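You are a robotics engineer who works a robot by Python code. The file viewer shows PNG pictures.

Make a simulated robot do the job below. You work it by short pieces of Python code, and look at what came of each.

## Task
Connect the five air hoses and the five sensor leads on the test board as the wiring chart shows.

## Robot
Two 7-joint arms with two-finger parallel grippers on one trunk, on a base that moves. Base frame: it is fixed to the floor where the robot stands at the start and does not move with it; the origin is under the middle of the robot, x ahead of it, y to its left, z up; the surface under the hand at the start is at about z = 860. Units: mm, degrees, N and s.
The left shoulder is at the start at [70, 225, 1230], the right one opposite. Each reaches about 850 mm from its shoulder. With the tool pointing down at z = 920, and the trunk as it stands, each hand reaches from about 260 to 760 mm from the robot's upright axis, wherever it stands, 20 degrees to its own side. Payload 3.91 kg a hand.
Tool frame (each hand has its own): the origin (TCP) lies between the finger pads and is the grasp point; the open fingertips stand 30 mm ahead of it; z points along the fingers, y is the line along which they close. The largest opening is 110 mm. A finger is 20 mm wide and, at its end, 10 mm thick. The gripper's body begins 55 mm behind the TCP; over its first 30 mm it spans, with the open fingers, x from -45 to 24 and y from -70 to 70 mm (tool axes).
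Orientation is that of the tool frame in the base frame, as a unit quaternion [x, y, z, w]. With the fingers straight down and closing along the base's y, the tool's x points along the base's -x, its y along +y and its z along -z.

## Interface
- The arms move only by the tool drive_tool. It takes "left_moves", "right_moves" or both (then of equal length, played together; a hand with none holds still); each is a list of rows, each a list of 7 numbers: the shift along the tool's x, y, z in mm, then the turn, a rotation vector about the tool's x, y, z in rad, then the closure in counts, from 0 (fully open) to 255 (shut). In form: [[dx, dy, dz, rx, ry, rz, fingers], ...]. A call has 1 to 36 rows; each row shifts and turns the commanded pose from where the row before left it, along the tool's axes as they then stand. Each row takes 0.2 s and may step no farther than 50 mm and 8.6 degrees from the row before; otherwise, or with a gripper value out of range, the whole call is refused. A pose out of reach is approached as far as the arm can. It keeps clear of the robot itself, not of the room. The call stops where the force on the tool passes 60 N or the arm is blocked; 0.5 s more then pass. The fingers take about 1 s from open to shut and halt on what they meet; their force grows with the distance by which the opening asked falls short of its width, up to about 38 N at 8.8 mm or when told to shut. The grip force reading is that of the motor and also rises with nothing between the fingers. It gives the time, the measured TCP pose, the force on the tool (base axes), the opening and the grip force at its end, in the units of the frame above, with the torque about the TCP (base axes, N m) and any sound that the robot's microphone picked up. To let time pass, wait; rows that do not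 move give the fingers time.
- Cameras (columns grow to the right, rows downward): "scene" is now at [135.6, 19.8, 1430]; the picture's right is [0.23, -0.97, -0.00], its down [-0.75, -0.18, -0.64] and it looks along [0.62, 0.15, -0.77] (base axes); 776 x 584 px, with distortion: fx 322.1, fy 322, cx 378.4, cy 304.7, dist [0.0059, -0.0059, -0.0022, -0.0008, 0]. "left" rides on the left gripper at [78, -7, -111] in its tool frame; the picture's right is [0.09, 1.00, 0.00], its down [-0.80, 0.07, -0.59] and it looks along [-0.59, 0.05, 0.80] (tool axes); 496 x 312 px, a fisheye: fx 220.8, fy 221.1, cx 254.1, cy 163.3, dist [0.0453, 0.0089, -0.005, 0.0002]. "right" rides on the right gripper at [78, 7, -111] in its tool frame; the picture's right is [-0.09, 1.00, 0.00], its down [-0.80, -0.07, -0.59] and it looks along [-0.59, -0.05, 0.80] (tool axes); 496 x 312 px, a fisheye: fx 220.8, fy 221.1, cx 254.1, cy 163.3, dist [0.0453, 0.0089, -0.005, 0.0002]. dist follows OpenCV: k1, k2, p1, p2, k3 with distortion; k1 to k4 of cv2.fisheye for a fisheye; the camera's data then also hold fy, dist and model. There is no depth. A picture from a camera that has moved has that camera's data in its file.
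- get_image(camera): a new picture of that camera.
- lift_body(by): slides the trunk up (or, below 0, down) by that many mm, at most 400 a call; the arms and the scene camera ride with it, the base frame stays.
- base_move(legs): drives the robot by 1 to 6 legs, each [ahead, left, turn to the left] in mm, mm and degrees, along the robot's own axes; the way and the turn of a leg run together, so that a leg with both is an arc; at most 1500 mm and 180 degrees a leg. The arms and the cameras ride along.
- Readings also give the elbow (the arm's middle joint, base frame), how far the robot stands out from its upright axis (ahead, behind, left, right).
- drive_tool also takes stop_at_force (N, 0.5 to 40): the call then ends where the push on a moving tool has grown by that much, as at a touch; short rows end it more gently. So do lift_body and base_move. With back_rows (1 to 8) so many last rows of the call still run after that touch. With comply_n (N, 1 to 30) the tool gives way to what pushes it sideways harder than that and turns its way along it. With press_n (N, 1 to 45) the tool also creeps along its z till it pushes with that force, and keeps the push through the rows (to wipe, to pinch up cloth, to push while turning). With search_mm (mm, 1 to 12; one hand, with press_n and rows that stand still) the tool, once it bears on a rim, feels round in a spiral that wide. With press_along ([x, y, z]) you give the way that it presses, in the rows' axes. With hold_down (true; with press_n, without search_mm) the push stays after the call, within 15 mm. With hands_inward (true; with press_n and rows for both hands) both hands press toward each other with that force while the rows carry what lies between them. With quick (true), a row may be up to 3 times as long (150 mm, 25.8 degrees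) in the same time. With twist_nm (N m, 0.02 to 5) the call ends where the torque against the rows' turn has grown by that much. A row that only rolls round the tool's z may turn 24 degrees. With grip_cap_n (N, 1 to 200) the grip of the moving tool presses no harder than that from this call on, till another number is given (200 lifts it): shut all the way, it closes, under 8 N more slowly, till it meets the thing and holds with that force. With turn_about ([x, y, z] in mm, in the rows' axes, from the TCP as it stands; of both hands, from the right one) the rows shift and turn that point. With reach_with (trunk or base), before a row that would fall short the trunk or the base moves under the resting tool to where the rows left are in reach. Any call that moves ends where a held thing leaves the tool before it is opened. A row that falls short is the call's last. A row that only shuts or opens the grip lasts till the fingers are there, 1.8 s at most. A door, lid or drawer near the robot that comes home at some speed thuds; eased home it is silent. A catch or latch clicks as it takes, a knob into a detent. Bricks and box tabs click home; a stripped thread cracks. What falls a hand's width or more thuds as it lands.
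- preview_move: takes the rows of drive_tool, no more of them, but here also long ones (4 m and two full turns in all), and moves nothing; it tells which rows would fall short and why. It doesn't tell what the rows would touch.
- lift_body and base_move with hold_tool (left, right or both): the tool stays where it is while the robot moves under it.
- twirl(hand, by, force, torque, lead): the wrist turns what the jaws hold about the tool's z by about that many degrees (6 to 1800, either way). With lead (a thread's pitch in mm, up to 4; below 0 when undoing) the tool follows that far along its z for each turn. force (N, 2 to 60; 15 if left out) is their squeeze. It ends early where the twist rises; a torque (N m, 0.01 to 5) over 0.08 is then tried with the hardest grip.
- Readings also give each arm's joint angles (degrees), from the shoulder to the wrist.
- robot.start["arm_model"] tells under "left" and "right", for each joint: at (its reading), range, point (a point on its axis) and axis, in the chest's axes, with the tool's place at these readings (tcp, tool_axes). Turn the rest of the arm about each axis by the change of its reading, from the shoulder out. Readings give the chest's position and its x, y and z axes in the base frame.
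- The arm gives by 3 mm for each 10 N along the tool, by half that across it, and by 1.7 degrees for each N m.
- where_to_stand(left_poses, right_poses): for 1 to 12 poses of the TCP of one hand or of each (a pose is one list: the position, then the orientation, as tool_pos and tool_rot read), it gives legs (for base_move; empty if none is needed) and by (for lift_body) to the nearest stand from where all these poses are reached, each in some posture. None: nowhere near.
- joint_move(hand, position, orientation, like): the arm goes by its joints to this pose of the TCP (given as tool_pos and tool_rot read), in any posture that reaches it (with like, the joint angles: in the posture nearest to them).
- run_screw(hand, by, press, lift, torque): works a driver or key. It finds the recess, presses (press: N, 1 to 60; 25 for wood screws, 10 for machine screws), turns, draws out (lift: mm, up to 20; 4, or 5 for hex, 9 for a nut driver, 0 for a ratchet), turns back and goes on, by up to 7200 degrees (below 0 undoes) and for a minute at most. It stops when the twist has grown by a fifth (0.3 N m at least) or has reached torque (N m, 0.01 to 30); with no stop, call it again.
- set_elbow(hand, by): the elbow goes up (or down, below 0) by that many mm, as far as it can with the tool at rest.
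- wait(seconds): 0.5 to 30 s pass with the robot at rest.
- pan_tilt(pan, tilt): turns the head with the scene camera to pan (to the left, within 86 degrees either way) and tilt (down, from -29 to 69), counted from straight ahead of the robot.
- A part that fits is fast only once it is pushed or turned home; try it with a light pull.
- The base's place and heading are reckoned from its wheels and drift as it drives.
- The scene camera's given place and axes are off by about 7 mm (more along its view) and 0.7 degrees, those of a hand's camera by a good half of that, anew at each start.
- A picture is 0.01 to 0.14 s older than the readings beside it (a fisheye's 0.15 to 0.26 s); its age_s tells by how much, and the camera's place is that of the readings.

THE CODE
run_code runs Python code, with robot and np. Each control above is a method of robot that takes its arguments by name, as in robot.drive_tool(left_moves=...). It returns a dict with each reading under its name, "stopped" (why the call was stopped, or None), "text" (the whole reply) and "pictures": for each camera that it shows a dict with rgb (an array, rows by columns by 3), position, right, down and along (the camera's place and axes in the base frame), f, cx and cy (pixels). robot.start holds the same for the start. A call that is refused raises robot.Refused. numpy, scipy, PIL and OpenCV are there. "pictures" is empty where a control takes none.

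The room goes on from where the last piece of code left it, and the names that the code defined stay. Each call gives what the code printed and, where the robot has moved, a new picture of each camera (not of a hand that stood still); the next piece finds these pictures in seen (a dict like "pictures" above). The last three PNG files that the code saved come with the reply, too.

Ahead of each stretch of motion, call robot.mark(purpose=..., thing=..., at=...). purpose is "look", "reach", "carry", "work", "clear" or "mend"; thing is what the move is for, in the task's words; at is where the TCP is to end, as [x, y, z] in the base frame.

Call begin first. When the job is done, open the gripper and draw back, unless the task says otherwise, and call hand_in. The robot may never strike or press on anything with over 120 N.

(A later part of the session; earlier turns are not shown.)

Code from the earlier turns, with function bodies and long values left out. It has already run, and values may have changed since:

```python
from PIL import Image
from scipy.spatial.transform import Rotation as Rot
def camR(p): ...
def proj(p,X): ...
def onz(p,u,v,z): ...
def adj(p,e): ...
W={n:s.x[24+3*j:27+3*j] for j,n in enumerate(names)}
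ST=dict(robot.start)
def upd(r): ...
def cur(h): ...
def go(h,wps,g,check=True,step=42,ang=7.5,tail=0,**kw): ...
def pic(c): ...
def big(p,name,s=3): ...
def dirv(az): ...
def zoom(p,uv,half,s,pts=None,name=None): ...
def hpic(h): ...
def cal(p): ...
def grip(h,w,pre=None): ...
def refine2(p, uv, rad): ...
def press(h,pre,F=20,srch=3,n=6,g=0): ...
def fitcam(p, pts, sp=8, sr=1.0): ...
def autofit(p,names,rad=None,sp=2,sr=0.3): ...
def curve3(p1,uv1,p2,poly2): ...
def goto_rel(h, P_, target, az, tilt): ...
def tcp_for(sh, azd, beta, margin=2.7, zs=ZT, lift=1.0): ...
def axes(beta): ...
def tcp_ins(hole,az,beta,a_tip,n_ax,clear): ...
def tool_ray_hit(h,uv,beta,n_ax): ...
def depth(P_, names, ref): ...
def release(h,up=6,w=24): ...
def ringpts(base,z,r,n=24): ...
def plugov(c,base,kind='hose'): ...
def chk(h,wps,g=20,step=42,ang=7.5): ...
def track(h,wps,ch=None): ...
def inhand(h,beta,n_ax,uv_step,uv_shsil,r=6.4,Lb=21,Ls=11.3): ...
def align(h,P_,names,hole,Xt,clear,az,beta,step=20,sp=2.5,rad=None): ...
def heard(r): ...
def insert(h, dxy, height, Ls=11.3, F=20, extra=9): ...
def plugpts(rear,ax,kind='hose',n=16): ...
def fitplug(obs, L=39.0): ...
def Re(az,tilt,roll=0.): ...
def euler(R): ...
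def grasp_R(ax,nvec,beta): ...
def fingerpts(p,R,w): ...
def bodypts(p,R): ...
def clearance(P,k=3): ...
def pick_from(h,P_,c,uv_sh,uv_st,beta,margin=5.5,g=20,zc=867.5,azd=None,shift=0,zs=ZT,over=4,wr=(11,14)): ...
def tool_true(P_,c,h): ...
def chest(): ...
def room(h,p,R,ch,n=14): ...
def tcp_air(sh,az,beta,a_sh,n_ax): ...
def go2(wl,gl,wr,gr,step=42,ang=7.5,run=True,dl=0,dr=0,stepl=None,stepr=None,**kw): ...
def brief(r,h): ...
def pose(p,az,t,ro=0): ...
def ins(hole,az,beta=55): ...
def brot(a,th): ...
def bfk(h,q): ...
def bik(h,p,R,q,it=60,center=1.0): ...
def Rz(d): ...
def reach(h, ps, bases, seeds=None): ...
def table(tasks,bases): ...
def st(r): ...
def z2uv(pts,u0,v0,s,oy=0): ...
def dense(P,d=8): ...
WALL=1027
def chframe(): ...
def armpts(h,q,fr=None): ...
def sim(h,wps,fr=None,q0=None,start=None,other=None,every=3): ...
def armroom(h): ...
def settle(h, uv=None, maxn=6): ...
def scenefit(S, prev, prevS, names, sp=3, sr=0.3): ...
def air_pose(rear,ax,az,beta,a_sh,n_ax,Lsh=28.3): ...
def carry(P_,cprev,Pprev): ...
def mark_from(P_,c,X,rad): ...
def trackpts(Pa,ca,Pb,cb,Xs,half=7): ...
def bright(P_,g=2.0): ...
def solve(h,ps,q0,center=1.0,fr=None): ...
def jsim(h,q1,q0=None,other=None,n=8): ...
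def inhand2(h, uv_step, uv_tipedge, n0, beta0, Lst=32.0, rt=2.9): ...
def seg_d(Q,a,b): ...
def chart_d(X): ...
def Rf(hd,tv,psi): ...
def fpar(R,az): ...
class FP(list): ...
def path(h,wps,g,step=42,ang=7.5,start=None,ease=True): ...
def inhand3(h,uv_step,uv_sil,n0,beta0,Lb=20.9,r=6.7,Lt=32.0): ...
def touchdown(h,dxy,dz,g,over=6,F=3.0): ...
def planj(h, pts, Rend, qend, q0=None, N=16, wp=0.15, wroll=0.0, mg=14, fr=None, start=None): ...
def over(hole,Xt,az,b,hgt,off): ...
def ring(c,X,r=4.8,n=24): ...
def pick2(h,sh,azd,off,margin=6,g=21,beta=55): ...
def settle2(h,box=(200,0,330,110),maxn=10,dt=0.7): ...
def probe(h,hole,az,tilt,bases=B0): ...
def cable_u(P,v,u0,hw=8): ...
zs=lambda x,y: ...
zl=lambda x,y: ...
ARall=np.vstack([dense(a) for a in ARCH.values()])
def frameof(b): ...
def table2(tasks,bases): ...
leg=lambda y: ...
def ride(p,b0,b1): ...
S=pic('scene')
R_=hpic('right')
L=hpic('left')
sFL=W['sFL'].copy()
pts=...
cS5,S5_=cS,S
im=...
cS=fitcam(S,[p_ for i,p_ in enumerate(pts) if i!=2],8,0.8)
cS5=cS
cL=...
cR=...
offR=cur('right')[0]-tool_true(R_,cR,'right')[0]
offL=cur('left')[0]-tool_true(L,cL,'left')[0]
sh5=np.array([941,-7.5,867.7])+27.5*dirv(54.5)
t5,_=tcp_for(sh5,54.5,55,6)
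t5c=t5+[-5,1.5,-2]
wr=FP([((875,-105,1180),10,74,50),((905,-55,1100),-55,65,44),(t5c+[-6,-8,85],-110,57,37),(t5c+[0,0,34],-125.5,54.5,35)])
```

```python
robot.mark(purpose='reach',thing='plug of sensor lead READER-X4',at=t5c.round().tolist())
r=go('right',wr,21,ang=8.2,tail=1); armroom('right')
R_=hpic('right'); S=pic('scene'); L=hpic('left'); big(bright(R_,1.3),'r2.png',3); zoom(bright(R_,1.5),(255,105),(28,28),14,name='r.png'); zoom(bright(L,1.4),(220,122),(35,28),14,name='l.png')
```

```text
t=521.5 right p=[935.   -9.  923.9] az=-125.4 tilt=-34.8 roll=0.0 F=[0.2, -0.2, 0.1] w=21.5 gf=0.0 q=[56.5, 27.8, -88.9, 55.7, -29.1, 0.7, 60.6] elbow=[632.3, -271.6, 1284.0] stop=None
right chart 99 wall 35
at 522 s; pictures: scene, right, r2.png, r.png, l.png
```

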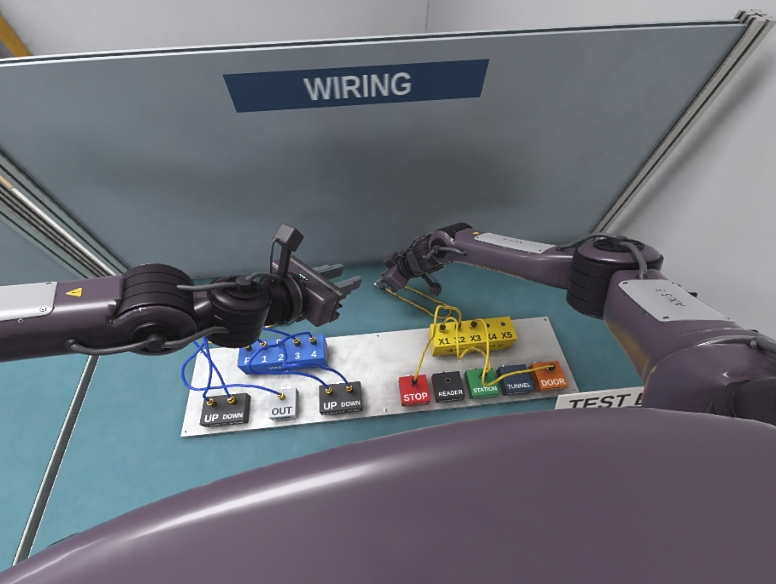

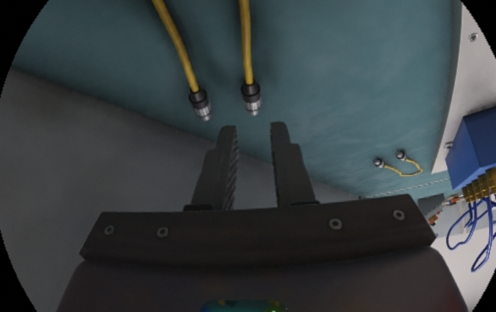

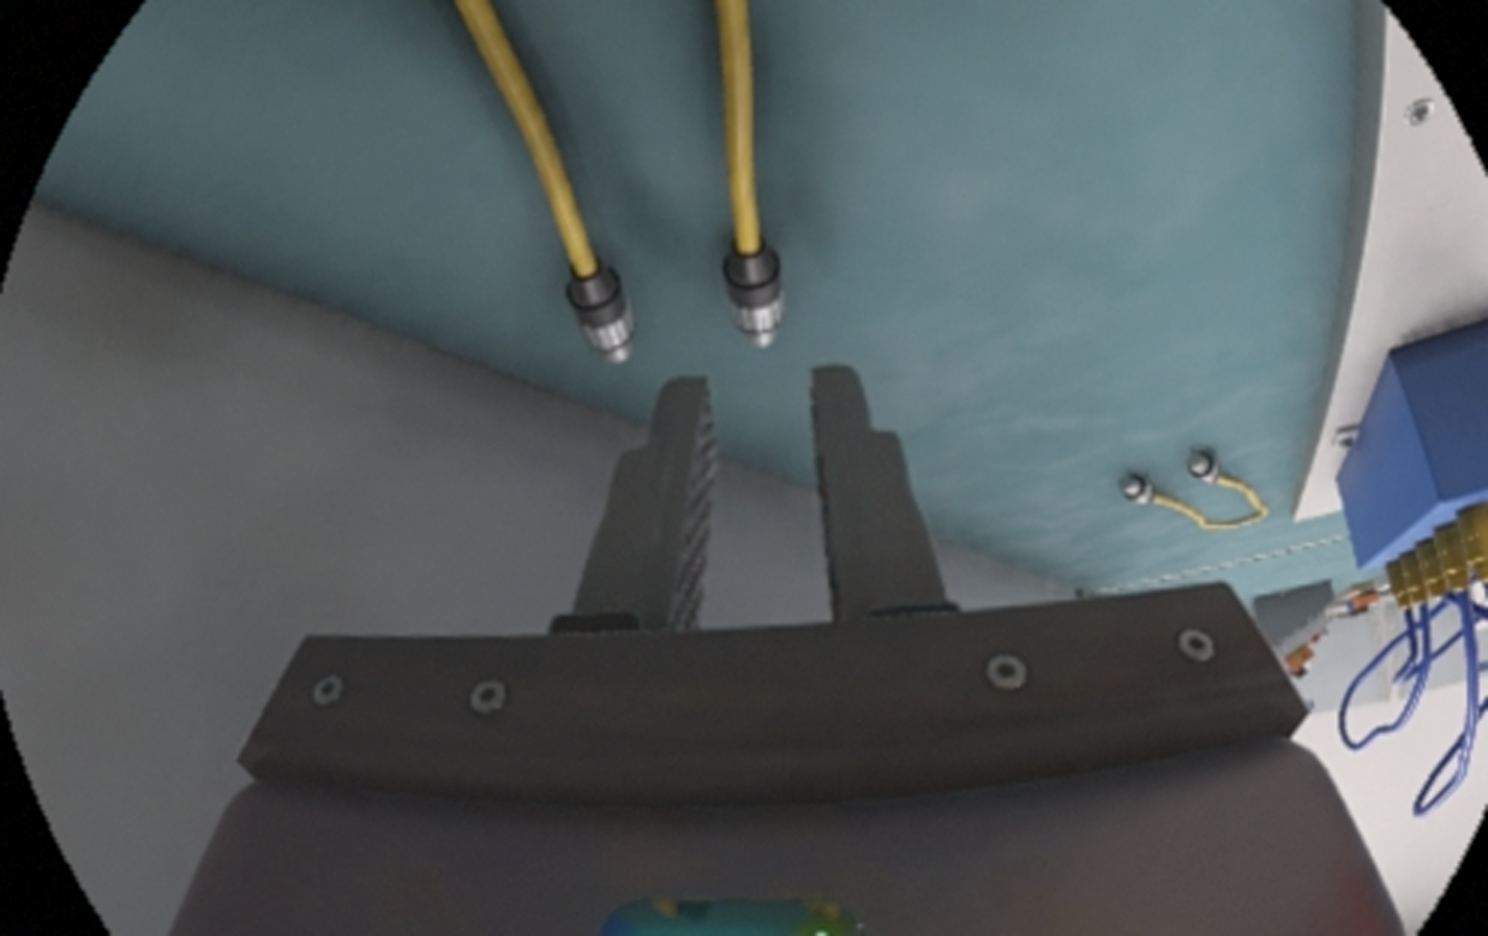

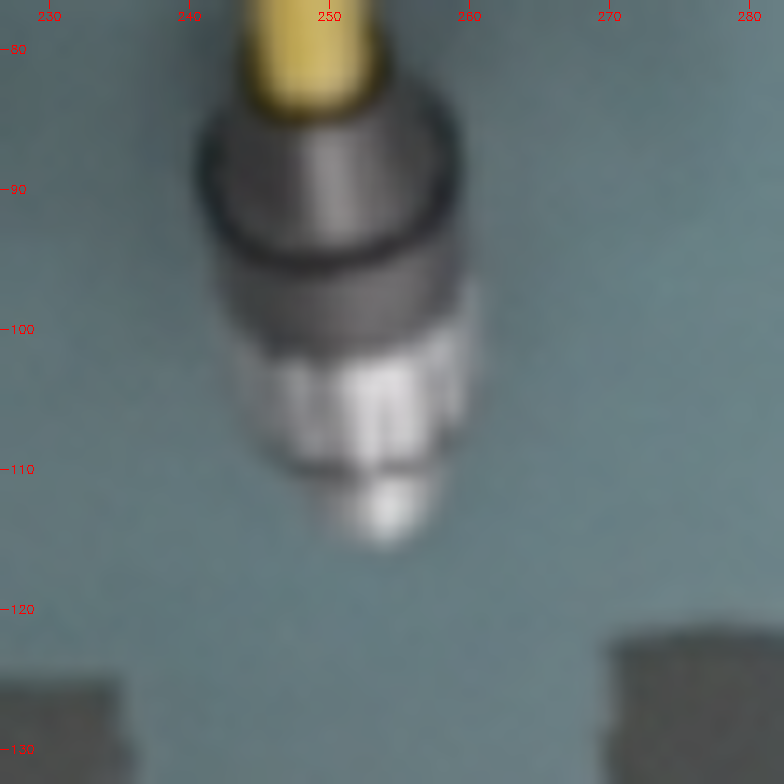

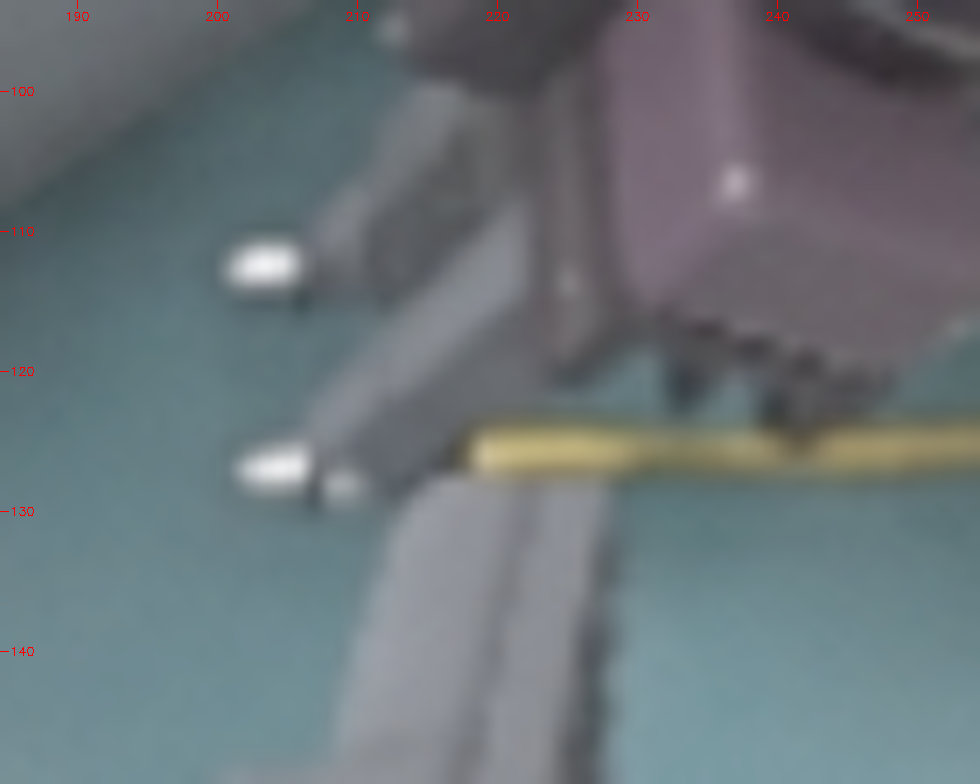

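```python
cR=cal(R_); O=[(0,(249,81.3)),(7.3,(250,87.7)),(27.5,(252.3,103.6)),(38,(253.2,110.8))]
for z in(870,867.7,865.5,863):
    Ps=np.array([onz(cR,*uv_,z) for s_,uv_ in O]); d=Ps[-1]-Ps[0]; ax=d/np.linalg.norm(d); pp=proj(cR,plugpts(Ps[0],ax,'lead')[32:48])
    print(z,np.round(Ps[0],1),np.round(Ps[2],1),'len',round(np.linalg.norm(d),1),'dir',round(np.degrees(np.arctan2(d[1],d[0])),1),'width px',round(np.ptp(pp[:,0]),1))
print(proj(cR,W['sBM']),refine2(R_,(473,37),5),'tool',tool_true(R_,cR,'right')[0],cur('right')[0])
c2=fitcam(cR,[(W['sBM'],*refine2(R_,(473,37),5)),(np.array([941,-7.5,867.7]),249,81.3),(np.array([941,-7.5,867.7])+38*dirv(54.5),253.2,110.8)],5,0.4); print(cur('right')[0]-tool_true(R_,c2,'right')[0])
```

```text
870 [934.5 -10.9 870. ] [950.  11. 870.] len 37.3 dir 54.5 width px 19.3
867.7 [936.3  -8.8 867.7] [952.2  13.7 867.7] len 38.2 dir 54.5 width px 18.8
865.5 [937.9  -6.7 865.5] [954.2  16.2 865.5] len 39.1 dir 54.5 width px 18.4
863 [939.8  -4.4 863. ] [956.5  19.1 863. ] len 40.0 dir 54.5 width px 18.0
[470.33860989  37.98467992] [472.80494264  36.53412755] tool [935.21051737  -9.60108828 926.10583575] [935.   -9.  923.9]
  cam fix [ 3.09 -0.81  1.99 -0.16 -0.13  0.15] res [0.1, 0.4, 0.3]
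[-3.15600015  1.32593474 -4.10642027]
at 522 s; pictures: none, as the robot has not moved
```

```python
r=pick2('right',[952.0,13.4,867.7],54.5,cur('right')[0]-tool_true(R_,cR,'right')[0],margin=6.5,g=20); armroom('right')
R_=hpic('right'); L=hpic('left'); zoom(bright(R_,1.8),(255,143),(30,27),14,name='r.png'); zoom(bright(L,1.4),(215,122),(25,20),18,name='l.png')
```

```text
aim [933.7 -11.3 889.5]
t=522.9 right p=[932.6 -12.4 904.7] az=-125.7 tilt=-35.3 roll=0.1 F=[0.4, 0.0, 0.1] w=20.6 gf=0.0 q=[54.4, 25.9, -89.0, 51.5, -26.5, 2.4, 59.1] elbow=[627.5, -261.3, 1277.1] stop=None
t=524.7 right p=[934.4 -12.3 889.3] az=-125.8 tilt=-35.3 roll=0.0 F=[-0.8, -0.1, 0.8] w=20.6 gf=0.2 q=[53.3, 23.7, -89.2, 47.5, -25.5, 3.9, 58.1] elbow=[631.9, -253.1, 1267.7] stop=stopped in row 6 (right hand): the force on the tool changed by as much as was asked; the commanded pose now lies on the row's line, as far along as the tool got
   > stopped in row 6 (right hand): the force on the tool changed by as much as was asked; the commanded pose now lies on the row's line, as far along as the tool got
touch at -0.2 from the aim
t=525.7 right p=[933.5 -11.3 891.6] az=-125.8 tilt=-35.4 roll=0.2 F=[0.5, -0.7, 0.7] w=12.2 gf=38.0 q=[53.4, 23.7, -89.1, 47.6, -25.7, 3.8, 58.1] elbow=[628.7, -252.3, 1270.1] stop=None
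right chart 85 wall 37
at 526 s; pictures: scene, right, r.png, l.png
```

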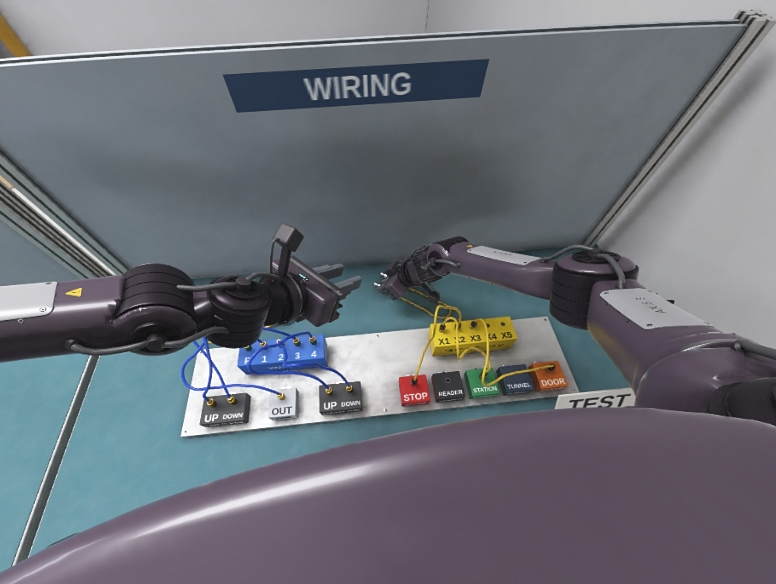

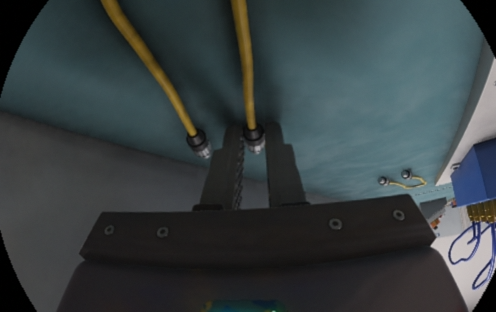

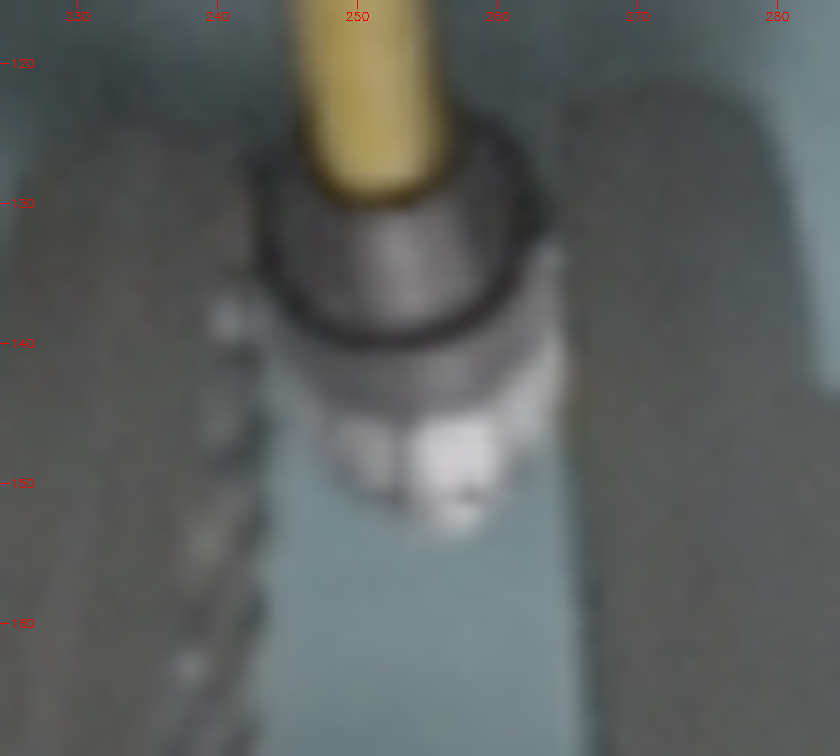

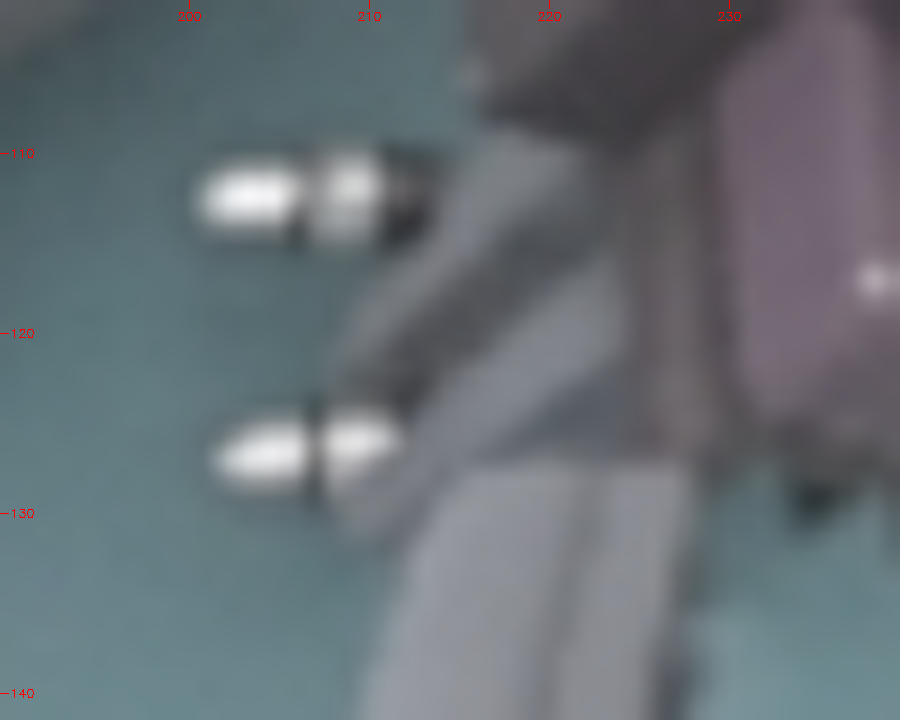

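```python
for n0 in(-23,-24,-25,-26): print(np.round(inhand2('right',(252.7,131.3),(255.8,154.2),n0,55,Lst=30.7,rt=4.3)[0],1))
pT,RT=tool_true(R_,cal(R_),'right'); X=RT.T@(np.array([952.2,13.7,867.7])-pT); a_,n_=axes(55); print('shoulder from the mat fit: a',X@a_,'n',X@n_,'y',X[1])
```

```text
beta 54.0 step a 7.7 n -22.9 y [ 0.1 -0. ]
[-17.6  -0.   41.1]
beta 54.5 step a 9.5 n -23.9 y [-0.  -0.1]
[-18.8  -0.1  42.8]
beta 55.0 step a 11.2 n -25.0 y [-0.1 -0.2]
[-20.   -0.2  44.5]
beta 55.5 step a 13.0 n -26.1 y [-0.2 -0.3]
[-21.2  -0.3  46.3]
shoulder from the mat fit: a 31.560690147557644 n -24.458869506353206 y -0.18087284317744418
at 526 s; pictures: none, as the robot has not moved
```

```python
pe=((800,-95,1475),58,48); qe,e=solve('right',pe,[129,78,-90,117,-69,31,-84]); print(np.round(qe),e)
Q,X,RR,EL=planj('right',[(925,-22,1010),(900,-50,1180),(865,-75,1350),pe[0]],Re(*pe[1:]),qe,wroll=0.02,N=16)
AL=armpts('left',np.array(ST['left_joint angles']))
for q,x,R,el in zip(Q,X,RR,EL):
    Ap=armpts('right',q); print(np.round(x),np.round(euler(R)),np.round(q),np.round(el),'arch',round((np.linalg.norm(Ap[:,None,:3]-ARall[None],axis=2)-Ap[:,None,3]).min()),'wall',round((WALL-Ap[:,0]-Ap[:,3]).min()),'left',round((np.linalg.norm(Ap[:,None,:3]-AL[None,:,:3],axis=2)-Ap[:,None,3]-AL[None,:,3]).min()))
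wr=[(X[i],*euler(RR[i])) for i in(1,3,5,7,9,11,13,15)]
chk('right',wr,0,step=30,ang=6.5)
```

```text
[128.  72. -88. 116. -67.  28. -80.] 2.1720282477461228e-13
[933. -13. 928.] [-112.  -35.    6.] [ 57.  29. -89.  56. -30.   3.  50.] [ 640. -276. 1286.] arch 48 wall 39 left 180
[930. -17. 967.] [-98. -34.  12.] [ 61.  34. -89.  64. -34.   3.  42.] [ 641. -298. 1306.] arch 74 wall 47 left 168
[ 926.  -21. 1005.] [-85. -31.  19.] [ 64.  38. -89.  71. -37.   2.  33.] [ 641. -317. 1326.] arch 89 wall 53 left 153
[ 921.  -26. 1043.] [-73. -27.  24.] [ 68.  42. -89.  78. -40.   2.  25.] [ 638. -334. 1346.] arch 93 wall 55 left 145
[ 916.  -33. 1080.] [-61. -22.  29.] [ 72.  45. -89.  83. -44.   2.  16.] [ 634. -349. 1364.] arch 98 wall 60 left 146
[ 911.  -39. 1118.] [-51. -16.  32.] [ 76.  49. -88.  88. -47.   3.   8.] [ 628. -362. 1382.] arch 100 wall 68 left 146
[ 905.  -46. 1155.] [-41.  -9.  35.] [ 80.  52. -88.  93. -50.   4.  -1.] [ 620. -374. 1399.] arch 107 wall 65 left 147
[ 898.  -52. 1192.] [-32.  -2.  36.] [ 84.  55. -87.  97. -53.   5.  -9.] [ 612. -384. 1415.] arch 126 wall 66 left 154
[ 892.  -57. 1229.] [-23.   5.  37.] [ 88.  57. -86. 100. -56.   6. -18.] [ 604. -394. 1429.] arch 153 wall 72 left 166
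[ 885.  -63. 1267.] [-14.  13.  36.] [ 92.  60. -85. 103. -58.   8. -27.] [ 595. -402. 1443.] arch 185 wall 83 left 171
[ 877.  -68. 1304.] [-5. 21. 35.] [ 97.  62. -84. 106. -60.  10. -36.] [ 585. -409. 1454.] arch 219 wall 94 left 181
[ 868.  -74. 1340.] [ 4. 28. 32.] [101.  64. -83. 108. -62.  12. -45.] [ 575. -415. 1465.] arch 247 wall 108 left 188
[ 856.  -79. 1375.] [15. 35. 27.] [105.  66. -82. 110. -64.  15. -54.] [ 564. -422. 1474.] arch 272 wall 129 left 202
[ 840.  -84. 1410.] [27. 41. 20.] [109.  68. -81. 112. -66.  19. -63.] [ 552. -428. 1481.] arch 297 wall 150 left 218
[ 821.  -90. 1443.] [42. 45. 11.] [114.  70. -79. 114. -68.  22. -72.] [ 540. -434. 1487.] arch 322 wall 165 left 222
[ 800.  -95. 1475.] [58. 48.  0.] [118.  72. -77. 115. -70.  26. -81.] [ 527. -439. 1491.] arch 347 wall 186 left 231
30 1 every row is in reach
at 526 s; pictures: scene
```

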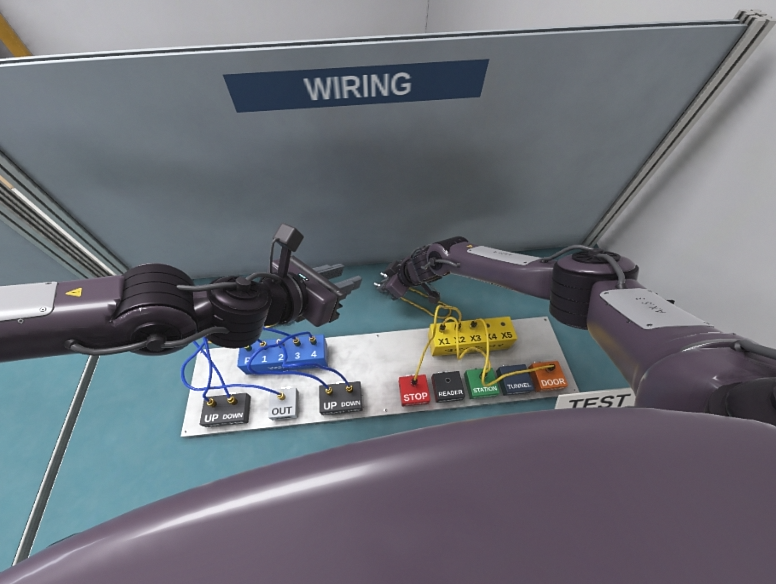

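```python
robot.mark(purpose='carry',thing='sensor lead READER-X4',at=list(pe[0]))
r=go('right',wr,0,step=30,ang=6.5); upd(robot.wait(seconds=4.0))
L=settle2('left',(180,20,330,125),maxn=6); S=pic('scene'); R_=hpic('right'); big(bright(L,1.2),'l.png',3); big(S,'s.png',2)
```

```text
t=532.3 right p=[ 802.7  -96.9 1476.1] az=57.4 tilt=47.6 roll=0.9 F=[0.3, -0.4, -1.0] w=12.1 gf=38.0 q=[131.2, 71.5, -93.1, 114.9, -65.2, 28.5, -79.5] elbow=[508.4, -442.8, 1509.6] stop=None
moving px 759
moving px 584
moving px 700
moving px 742
moving px 510
moving px 761
at 542 s; pictures: scene, right, l.png, s.png
```

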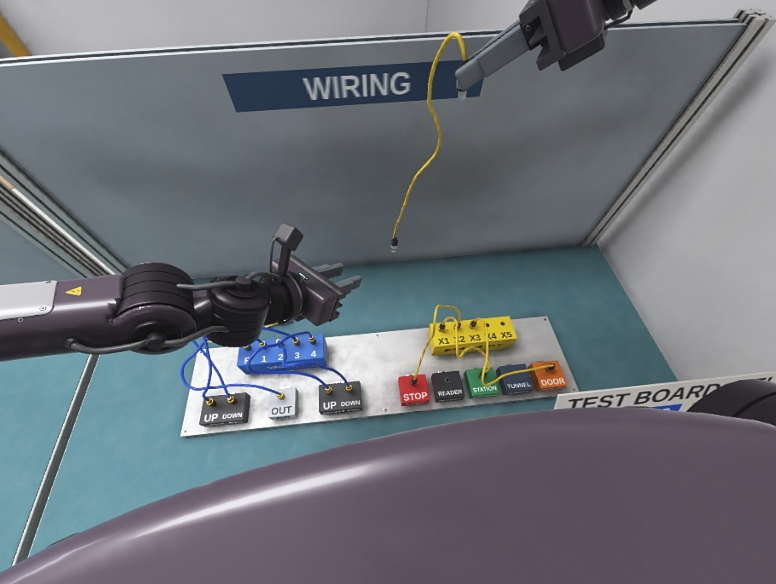

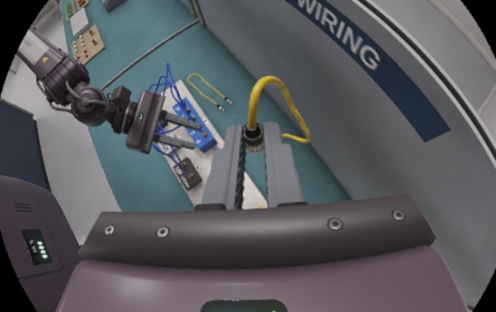

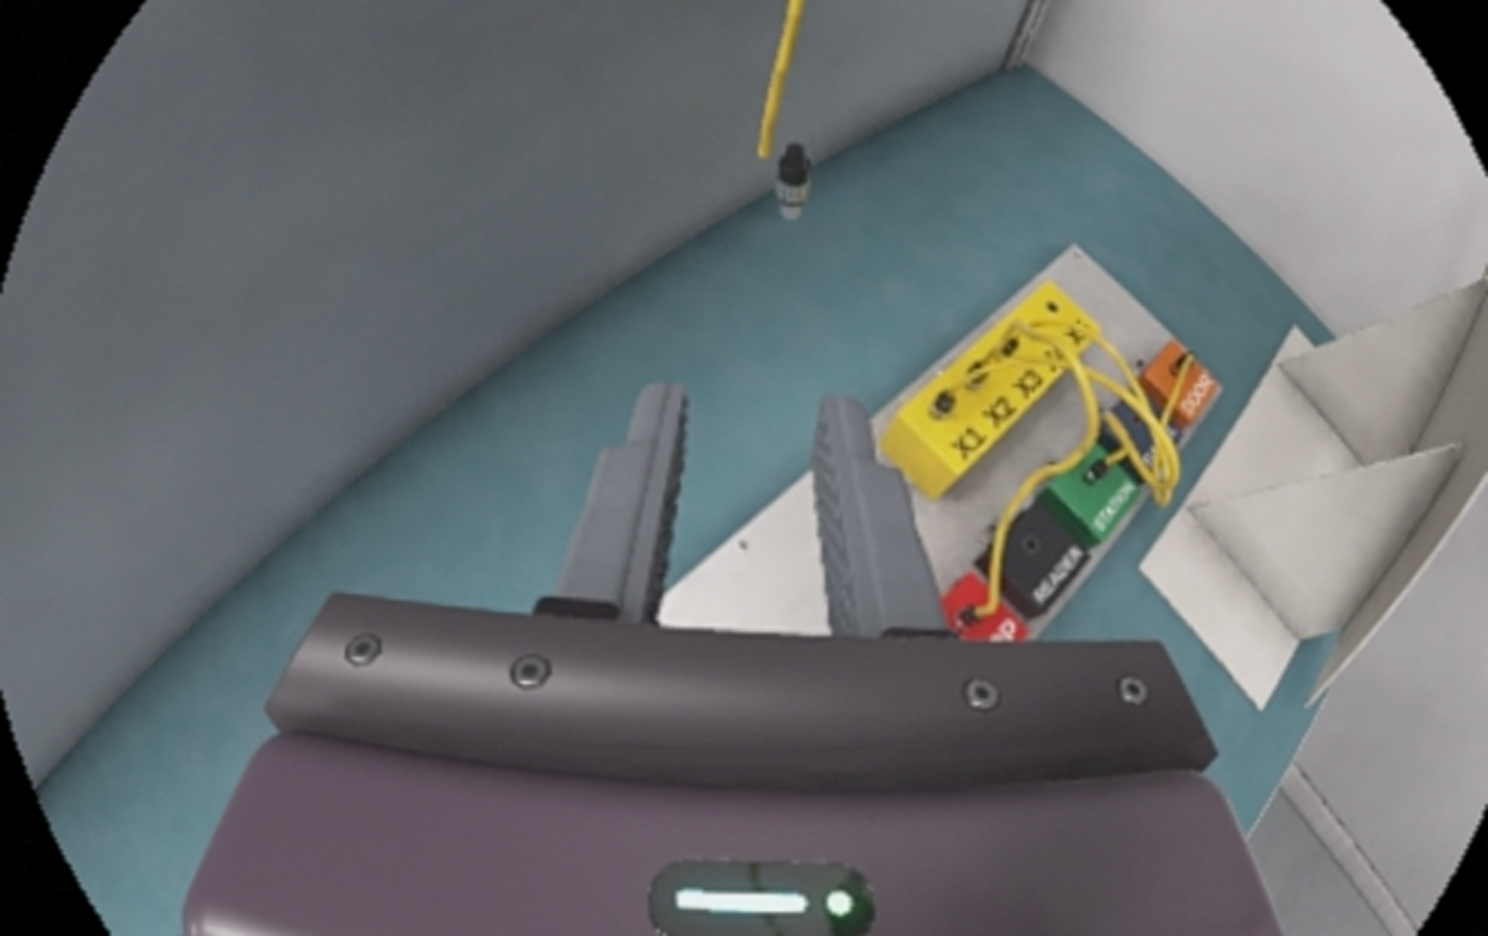

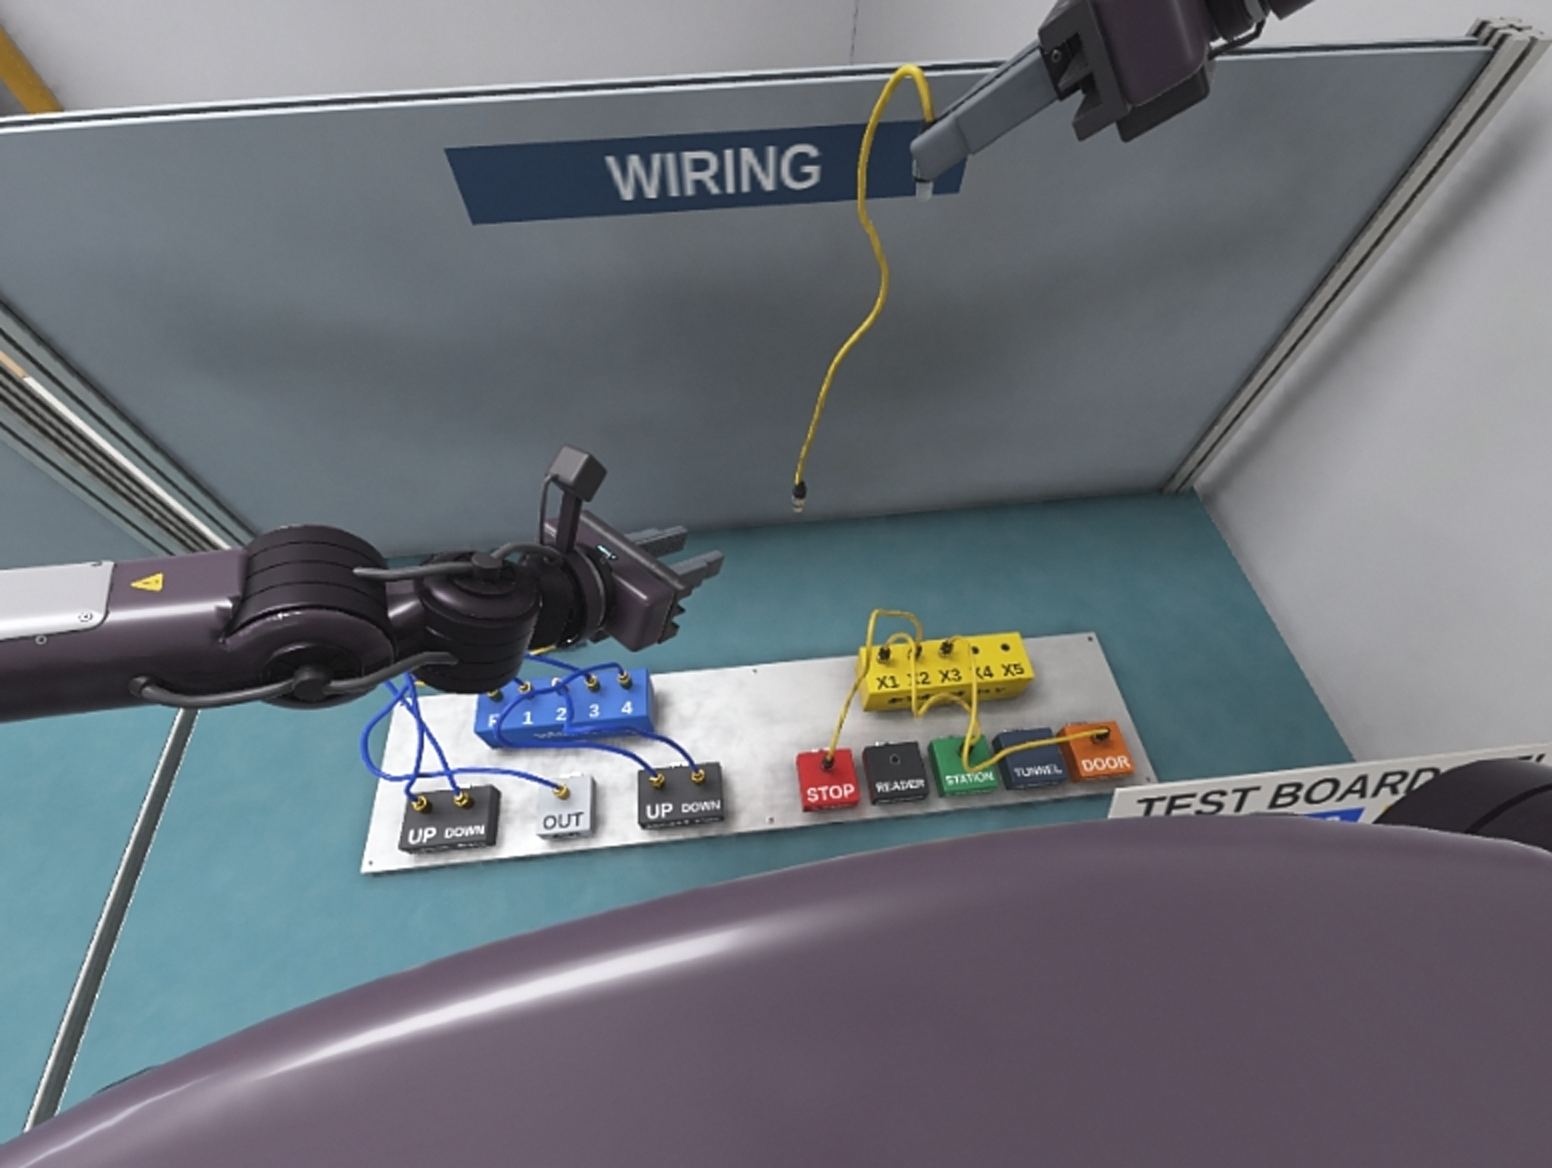

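```python
upd(robot.wait(seconds=3.0))
L=settle2('left',(225,30,300,90),maxn=8); S=pic('scene'); R_=hpic('right')
im=np.hstack([zoom(bright(L,1.5),(257,62),(22,22),16),zoom(bright(S,1.5),(396,246),(18,22),16)]); Image.fromarray(im).save('l.png'); zoom(bright(S,1.6),(520,55),(75,52),8,name='s.png'); zoom(bright(R_,1.8),(255,143),(30,27),14,name='r.png')
```

```text
moving px 0
at 549 s; pictures: scene, l.png, s.png, r.png
```

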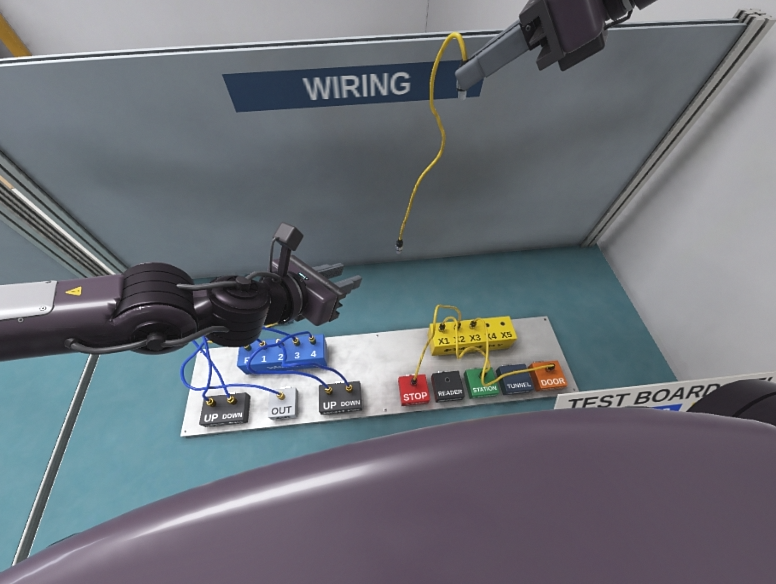

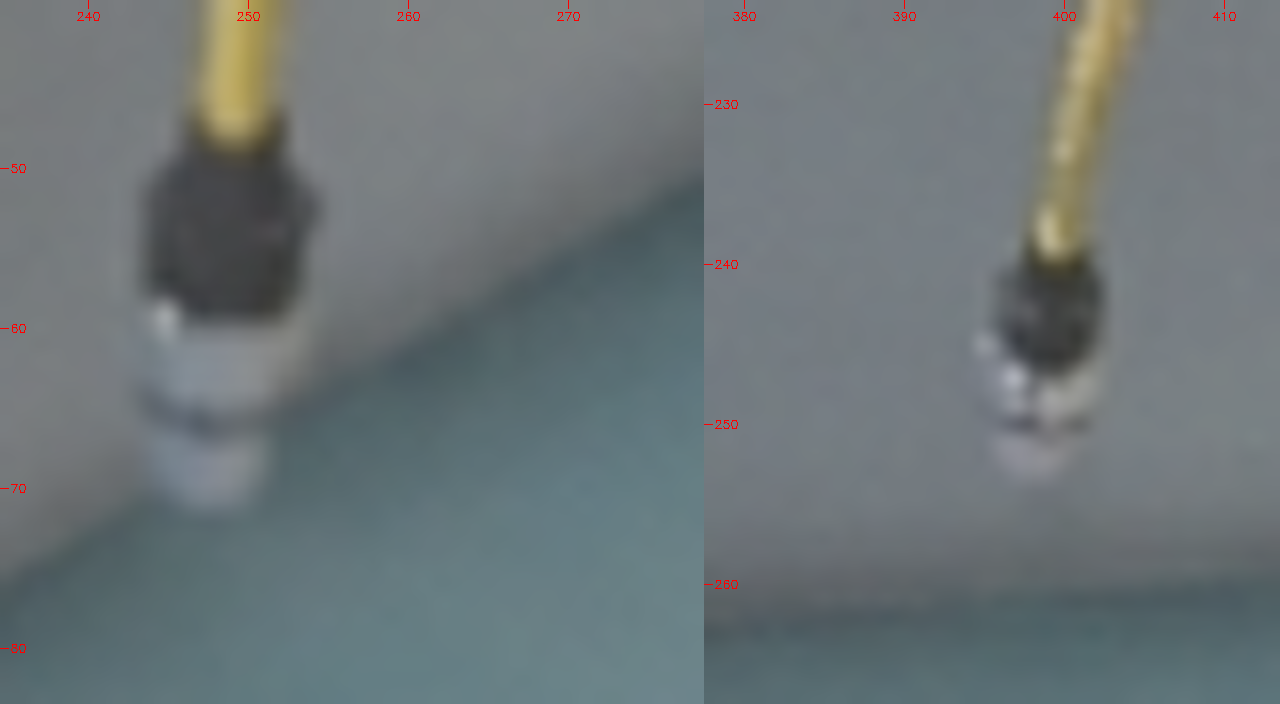

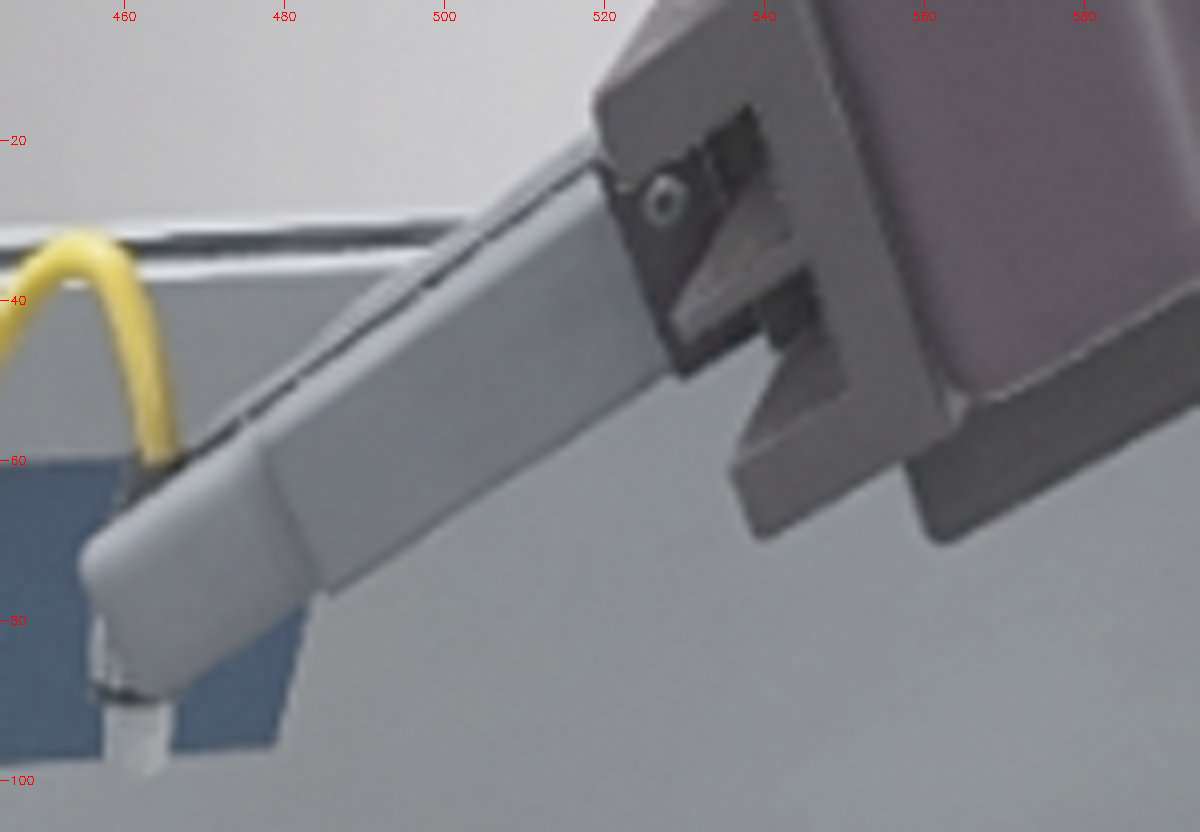

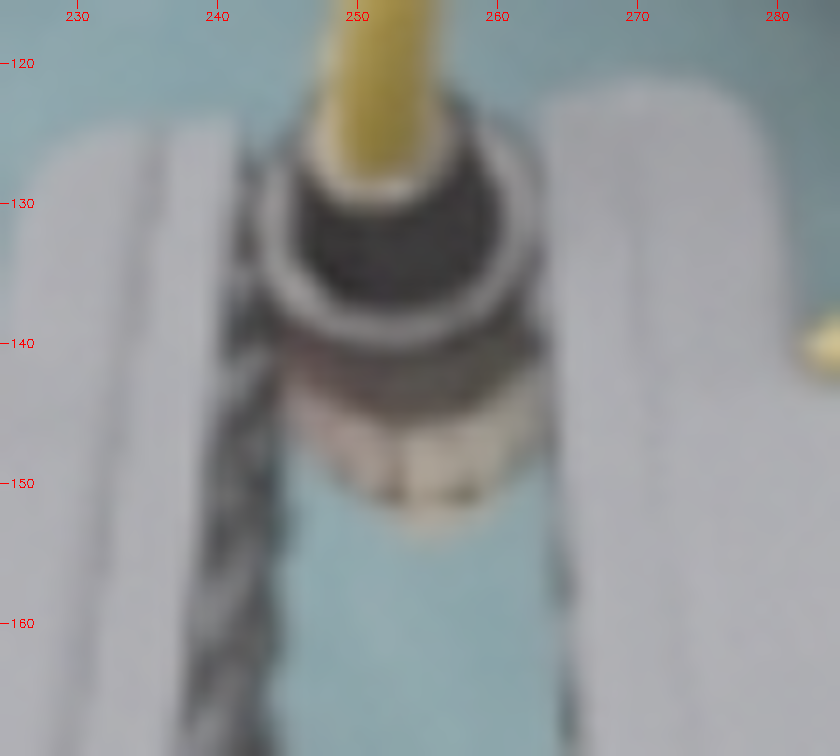

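```python
def sfit5(S):
    e=np.r_[cS5['position']-S5_['position'],np.degrees(Rot.from_matrix(camR(cS5).T@camR(S5_)).as_rotvec())]; c=adj(S,e)
    return fitcam(c,[(X_,*refine2(S,proj(c,X_),3)) for X_ in(sFL,W['sFM'],W['sBR'],W['READER'],W['X5'])],3,0.3)
cS=sfit5(S)
cL=fitcam(cal(L),[(W[n],*refine2(L,uv_,3)) for n,uv_ in(('sBM',(247.3,181.6)),('sBR',(358.7,84.3)),('READER',(343.6,181.3)),('X5',(350.2,102)))],4,0.3)
obs0=[(cL,0,249,47.3),(cL,27.5,247.9,64),(cL,38,247.3,69.8),(cS,0,399.4,239),(cS,38,397.9,251.6)]
rear,ax=fitplug(obs0); pp=plugpts(rear,ax,'lead'); ax=(ax+[0,0,-1])/np.linalg.norm(ax+[0,0,-1])
p,e=air_pose(rear,ax,-45,58,29.3,-20.5,Lsh=27.5); off=cur('left')[0]-tool_true(L,cL,'left')[0]; print(p,e,off)
pg=p+off; back=-dirv(e[0]); wl=[(pg+back*62+[0,0,3],*e),(pg+back*24,*e)]
Ql=sim('left',wl,other=armpts('right',np.array(ST['right_joint angles'])))
robot.mark(purpose='reach',thing='free plug of sensor lead READER-X4',at=pg.round().tolist())
r=go('left',wl,30,step=30,tail=1)
Lp,cLp=L,cL
L=hpic('left'); S=pic('scene'); cL=carry(L,cLp,Lp); cS=sfit5(S)
uv=proj(cL,rear+19*ax); zoom(bright(L,1.6),uv,(30,30),14,pts=proj(cL,pp),name='l.png'); zoom(bright(S,1.5),(390,246),(25,20),16,pts=proj(cS,pp),name='s.png'); print(np.round(proj(cL,np.array([rear,rear+7.3*ax,rear+27.5*ax,rear+38*ax])),1))
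```

```text
cam fix [ 0.17  0.1  -0.11 -0.01  0.03 -0.02] res [0.2, 0.7, 0.3, 0.3, 0.1]
  cam fix [ 4.56 -3.48 -0.09  0.32 -0.02  0.19] res [0.1, 1.1, 0.4, 0.2]
free length 38.5 rear [ 872.2  -29.6 1141.5] az 133.4 pitch -85.6 res [ 0.   0.2 -0.1 -0.1  0.1 -0.2  0.1 -0.2 -0.1  0.4  0. ]
[ 857.71225304  -15.20818111 1144.0734854 ] [np.float64(-45.091613949139415), np.float64(55.819515142864724), np.float64(0.1107421936524156)] [-3.85556566  3.63265223 -1.62570437]
2 [ 798.   43. 1149.] [  82.   38. -109.  114.  -11.  -27.  -90.] err 0.0 elb [ 578.  468. 1392.] chart 310 wall 198 hoses 108 other 211.0
4 [ 837.    5. 1142.] [  78.   29. -103.  103.  -15.  -26.  -91.] err 0.0 elb [ 601.  430. 1371.] chart 309 wall 160 hoses 97 other 188.0
t=550.5 left p=[ 835.8    4.6 1143. ] az=-45.2 tilt=55.8 roll=-0.2 F=[-0.2, 0.1, -0.1] w=30.4 gf=0.1 q=[89.8, 25.0, -117.5, 102.9, -7.6, -24.5, -80.6] elbow=[612.1, 415.0, 1427.9] stop=None
  cam fix [ 0.22  0.01  0.18  0.01  0.04 -0.05] res [0.2, 0.5, 0.5, 0.3, 0.2]
[[250.5 106.2]
 [249.9 112. ]
 [248.4 126.2]
 [247.8 132.5]]
at 551 s; pictures: scene, left, l.png, s.png
```

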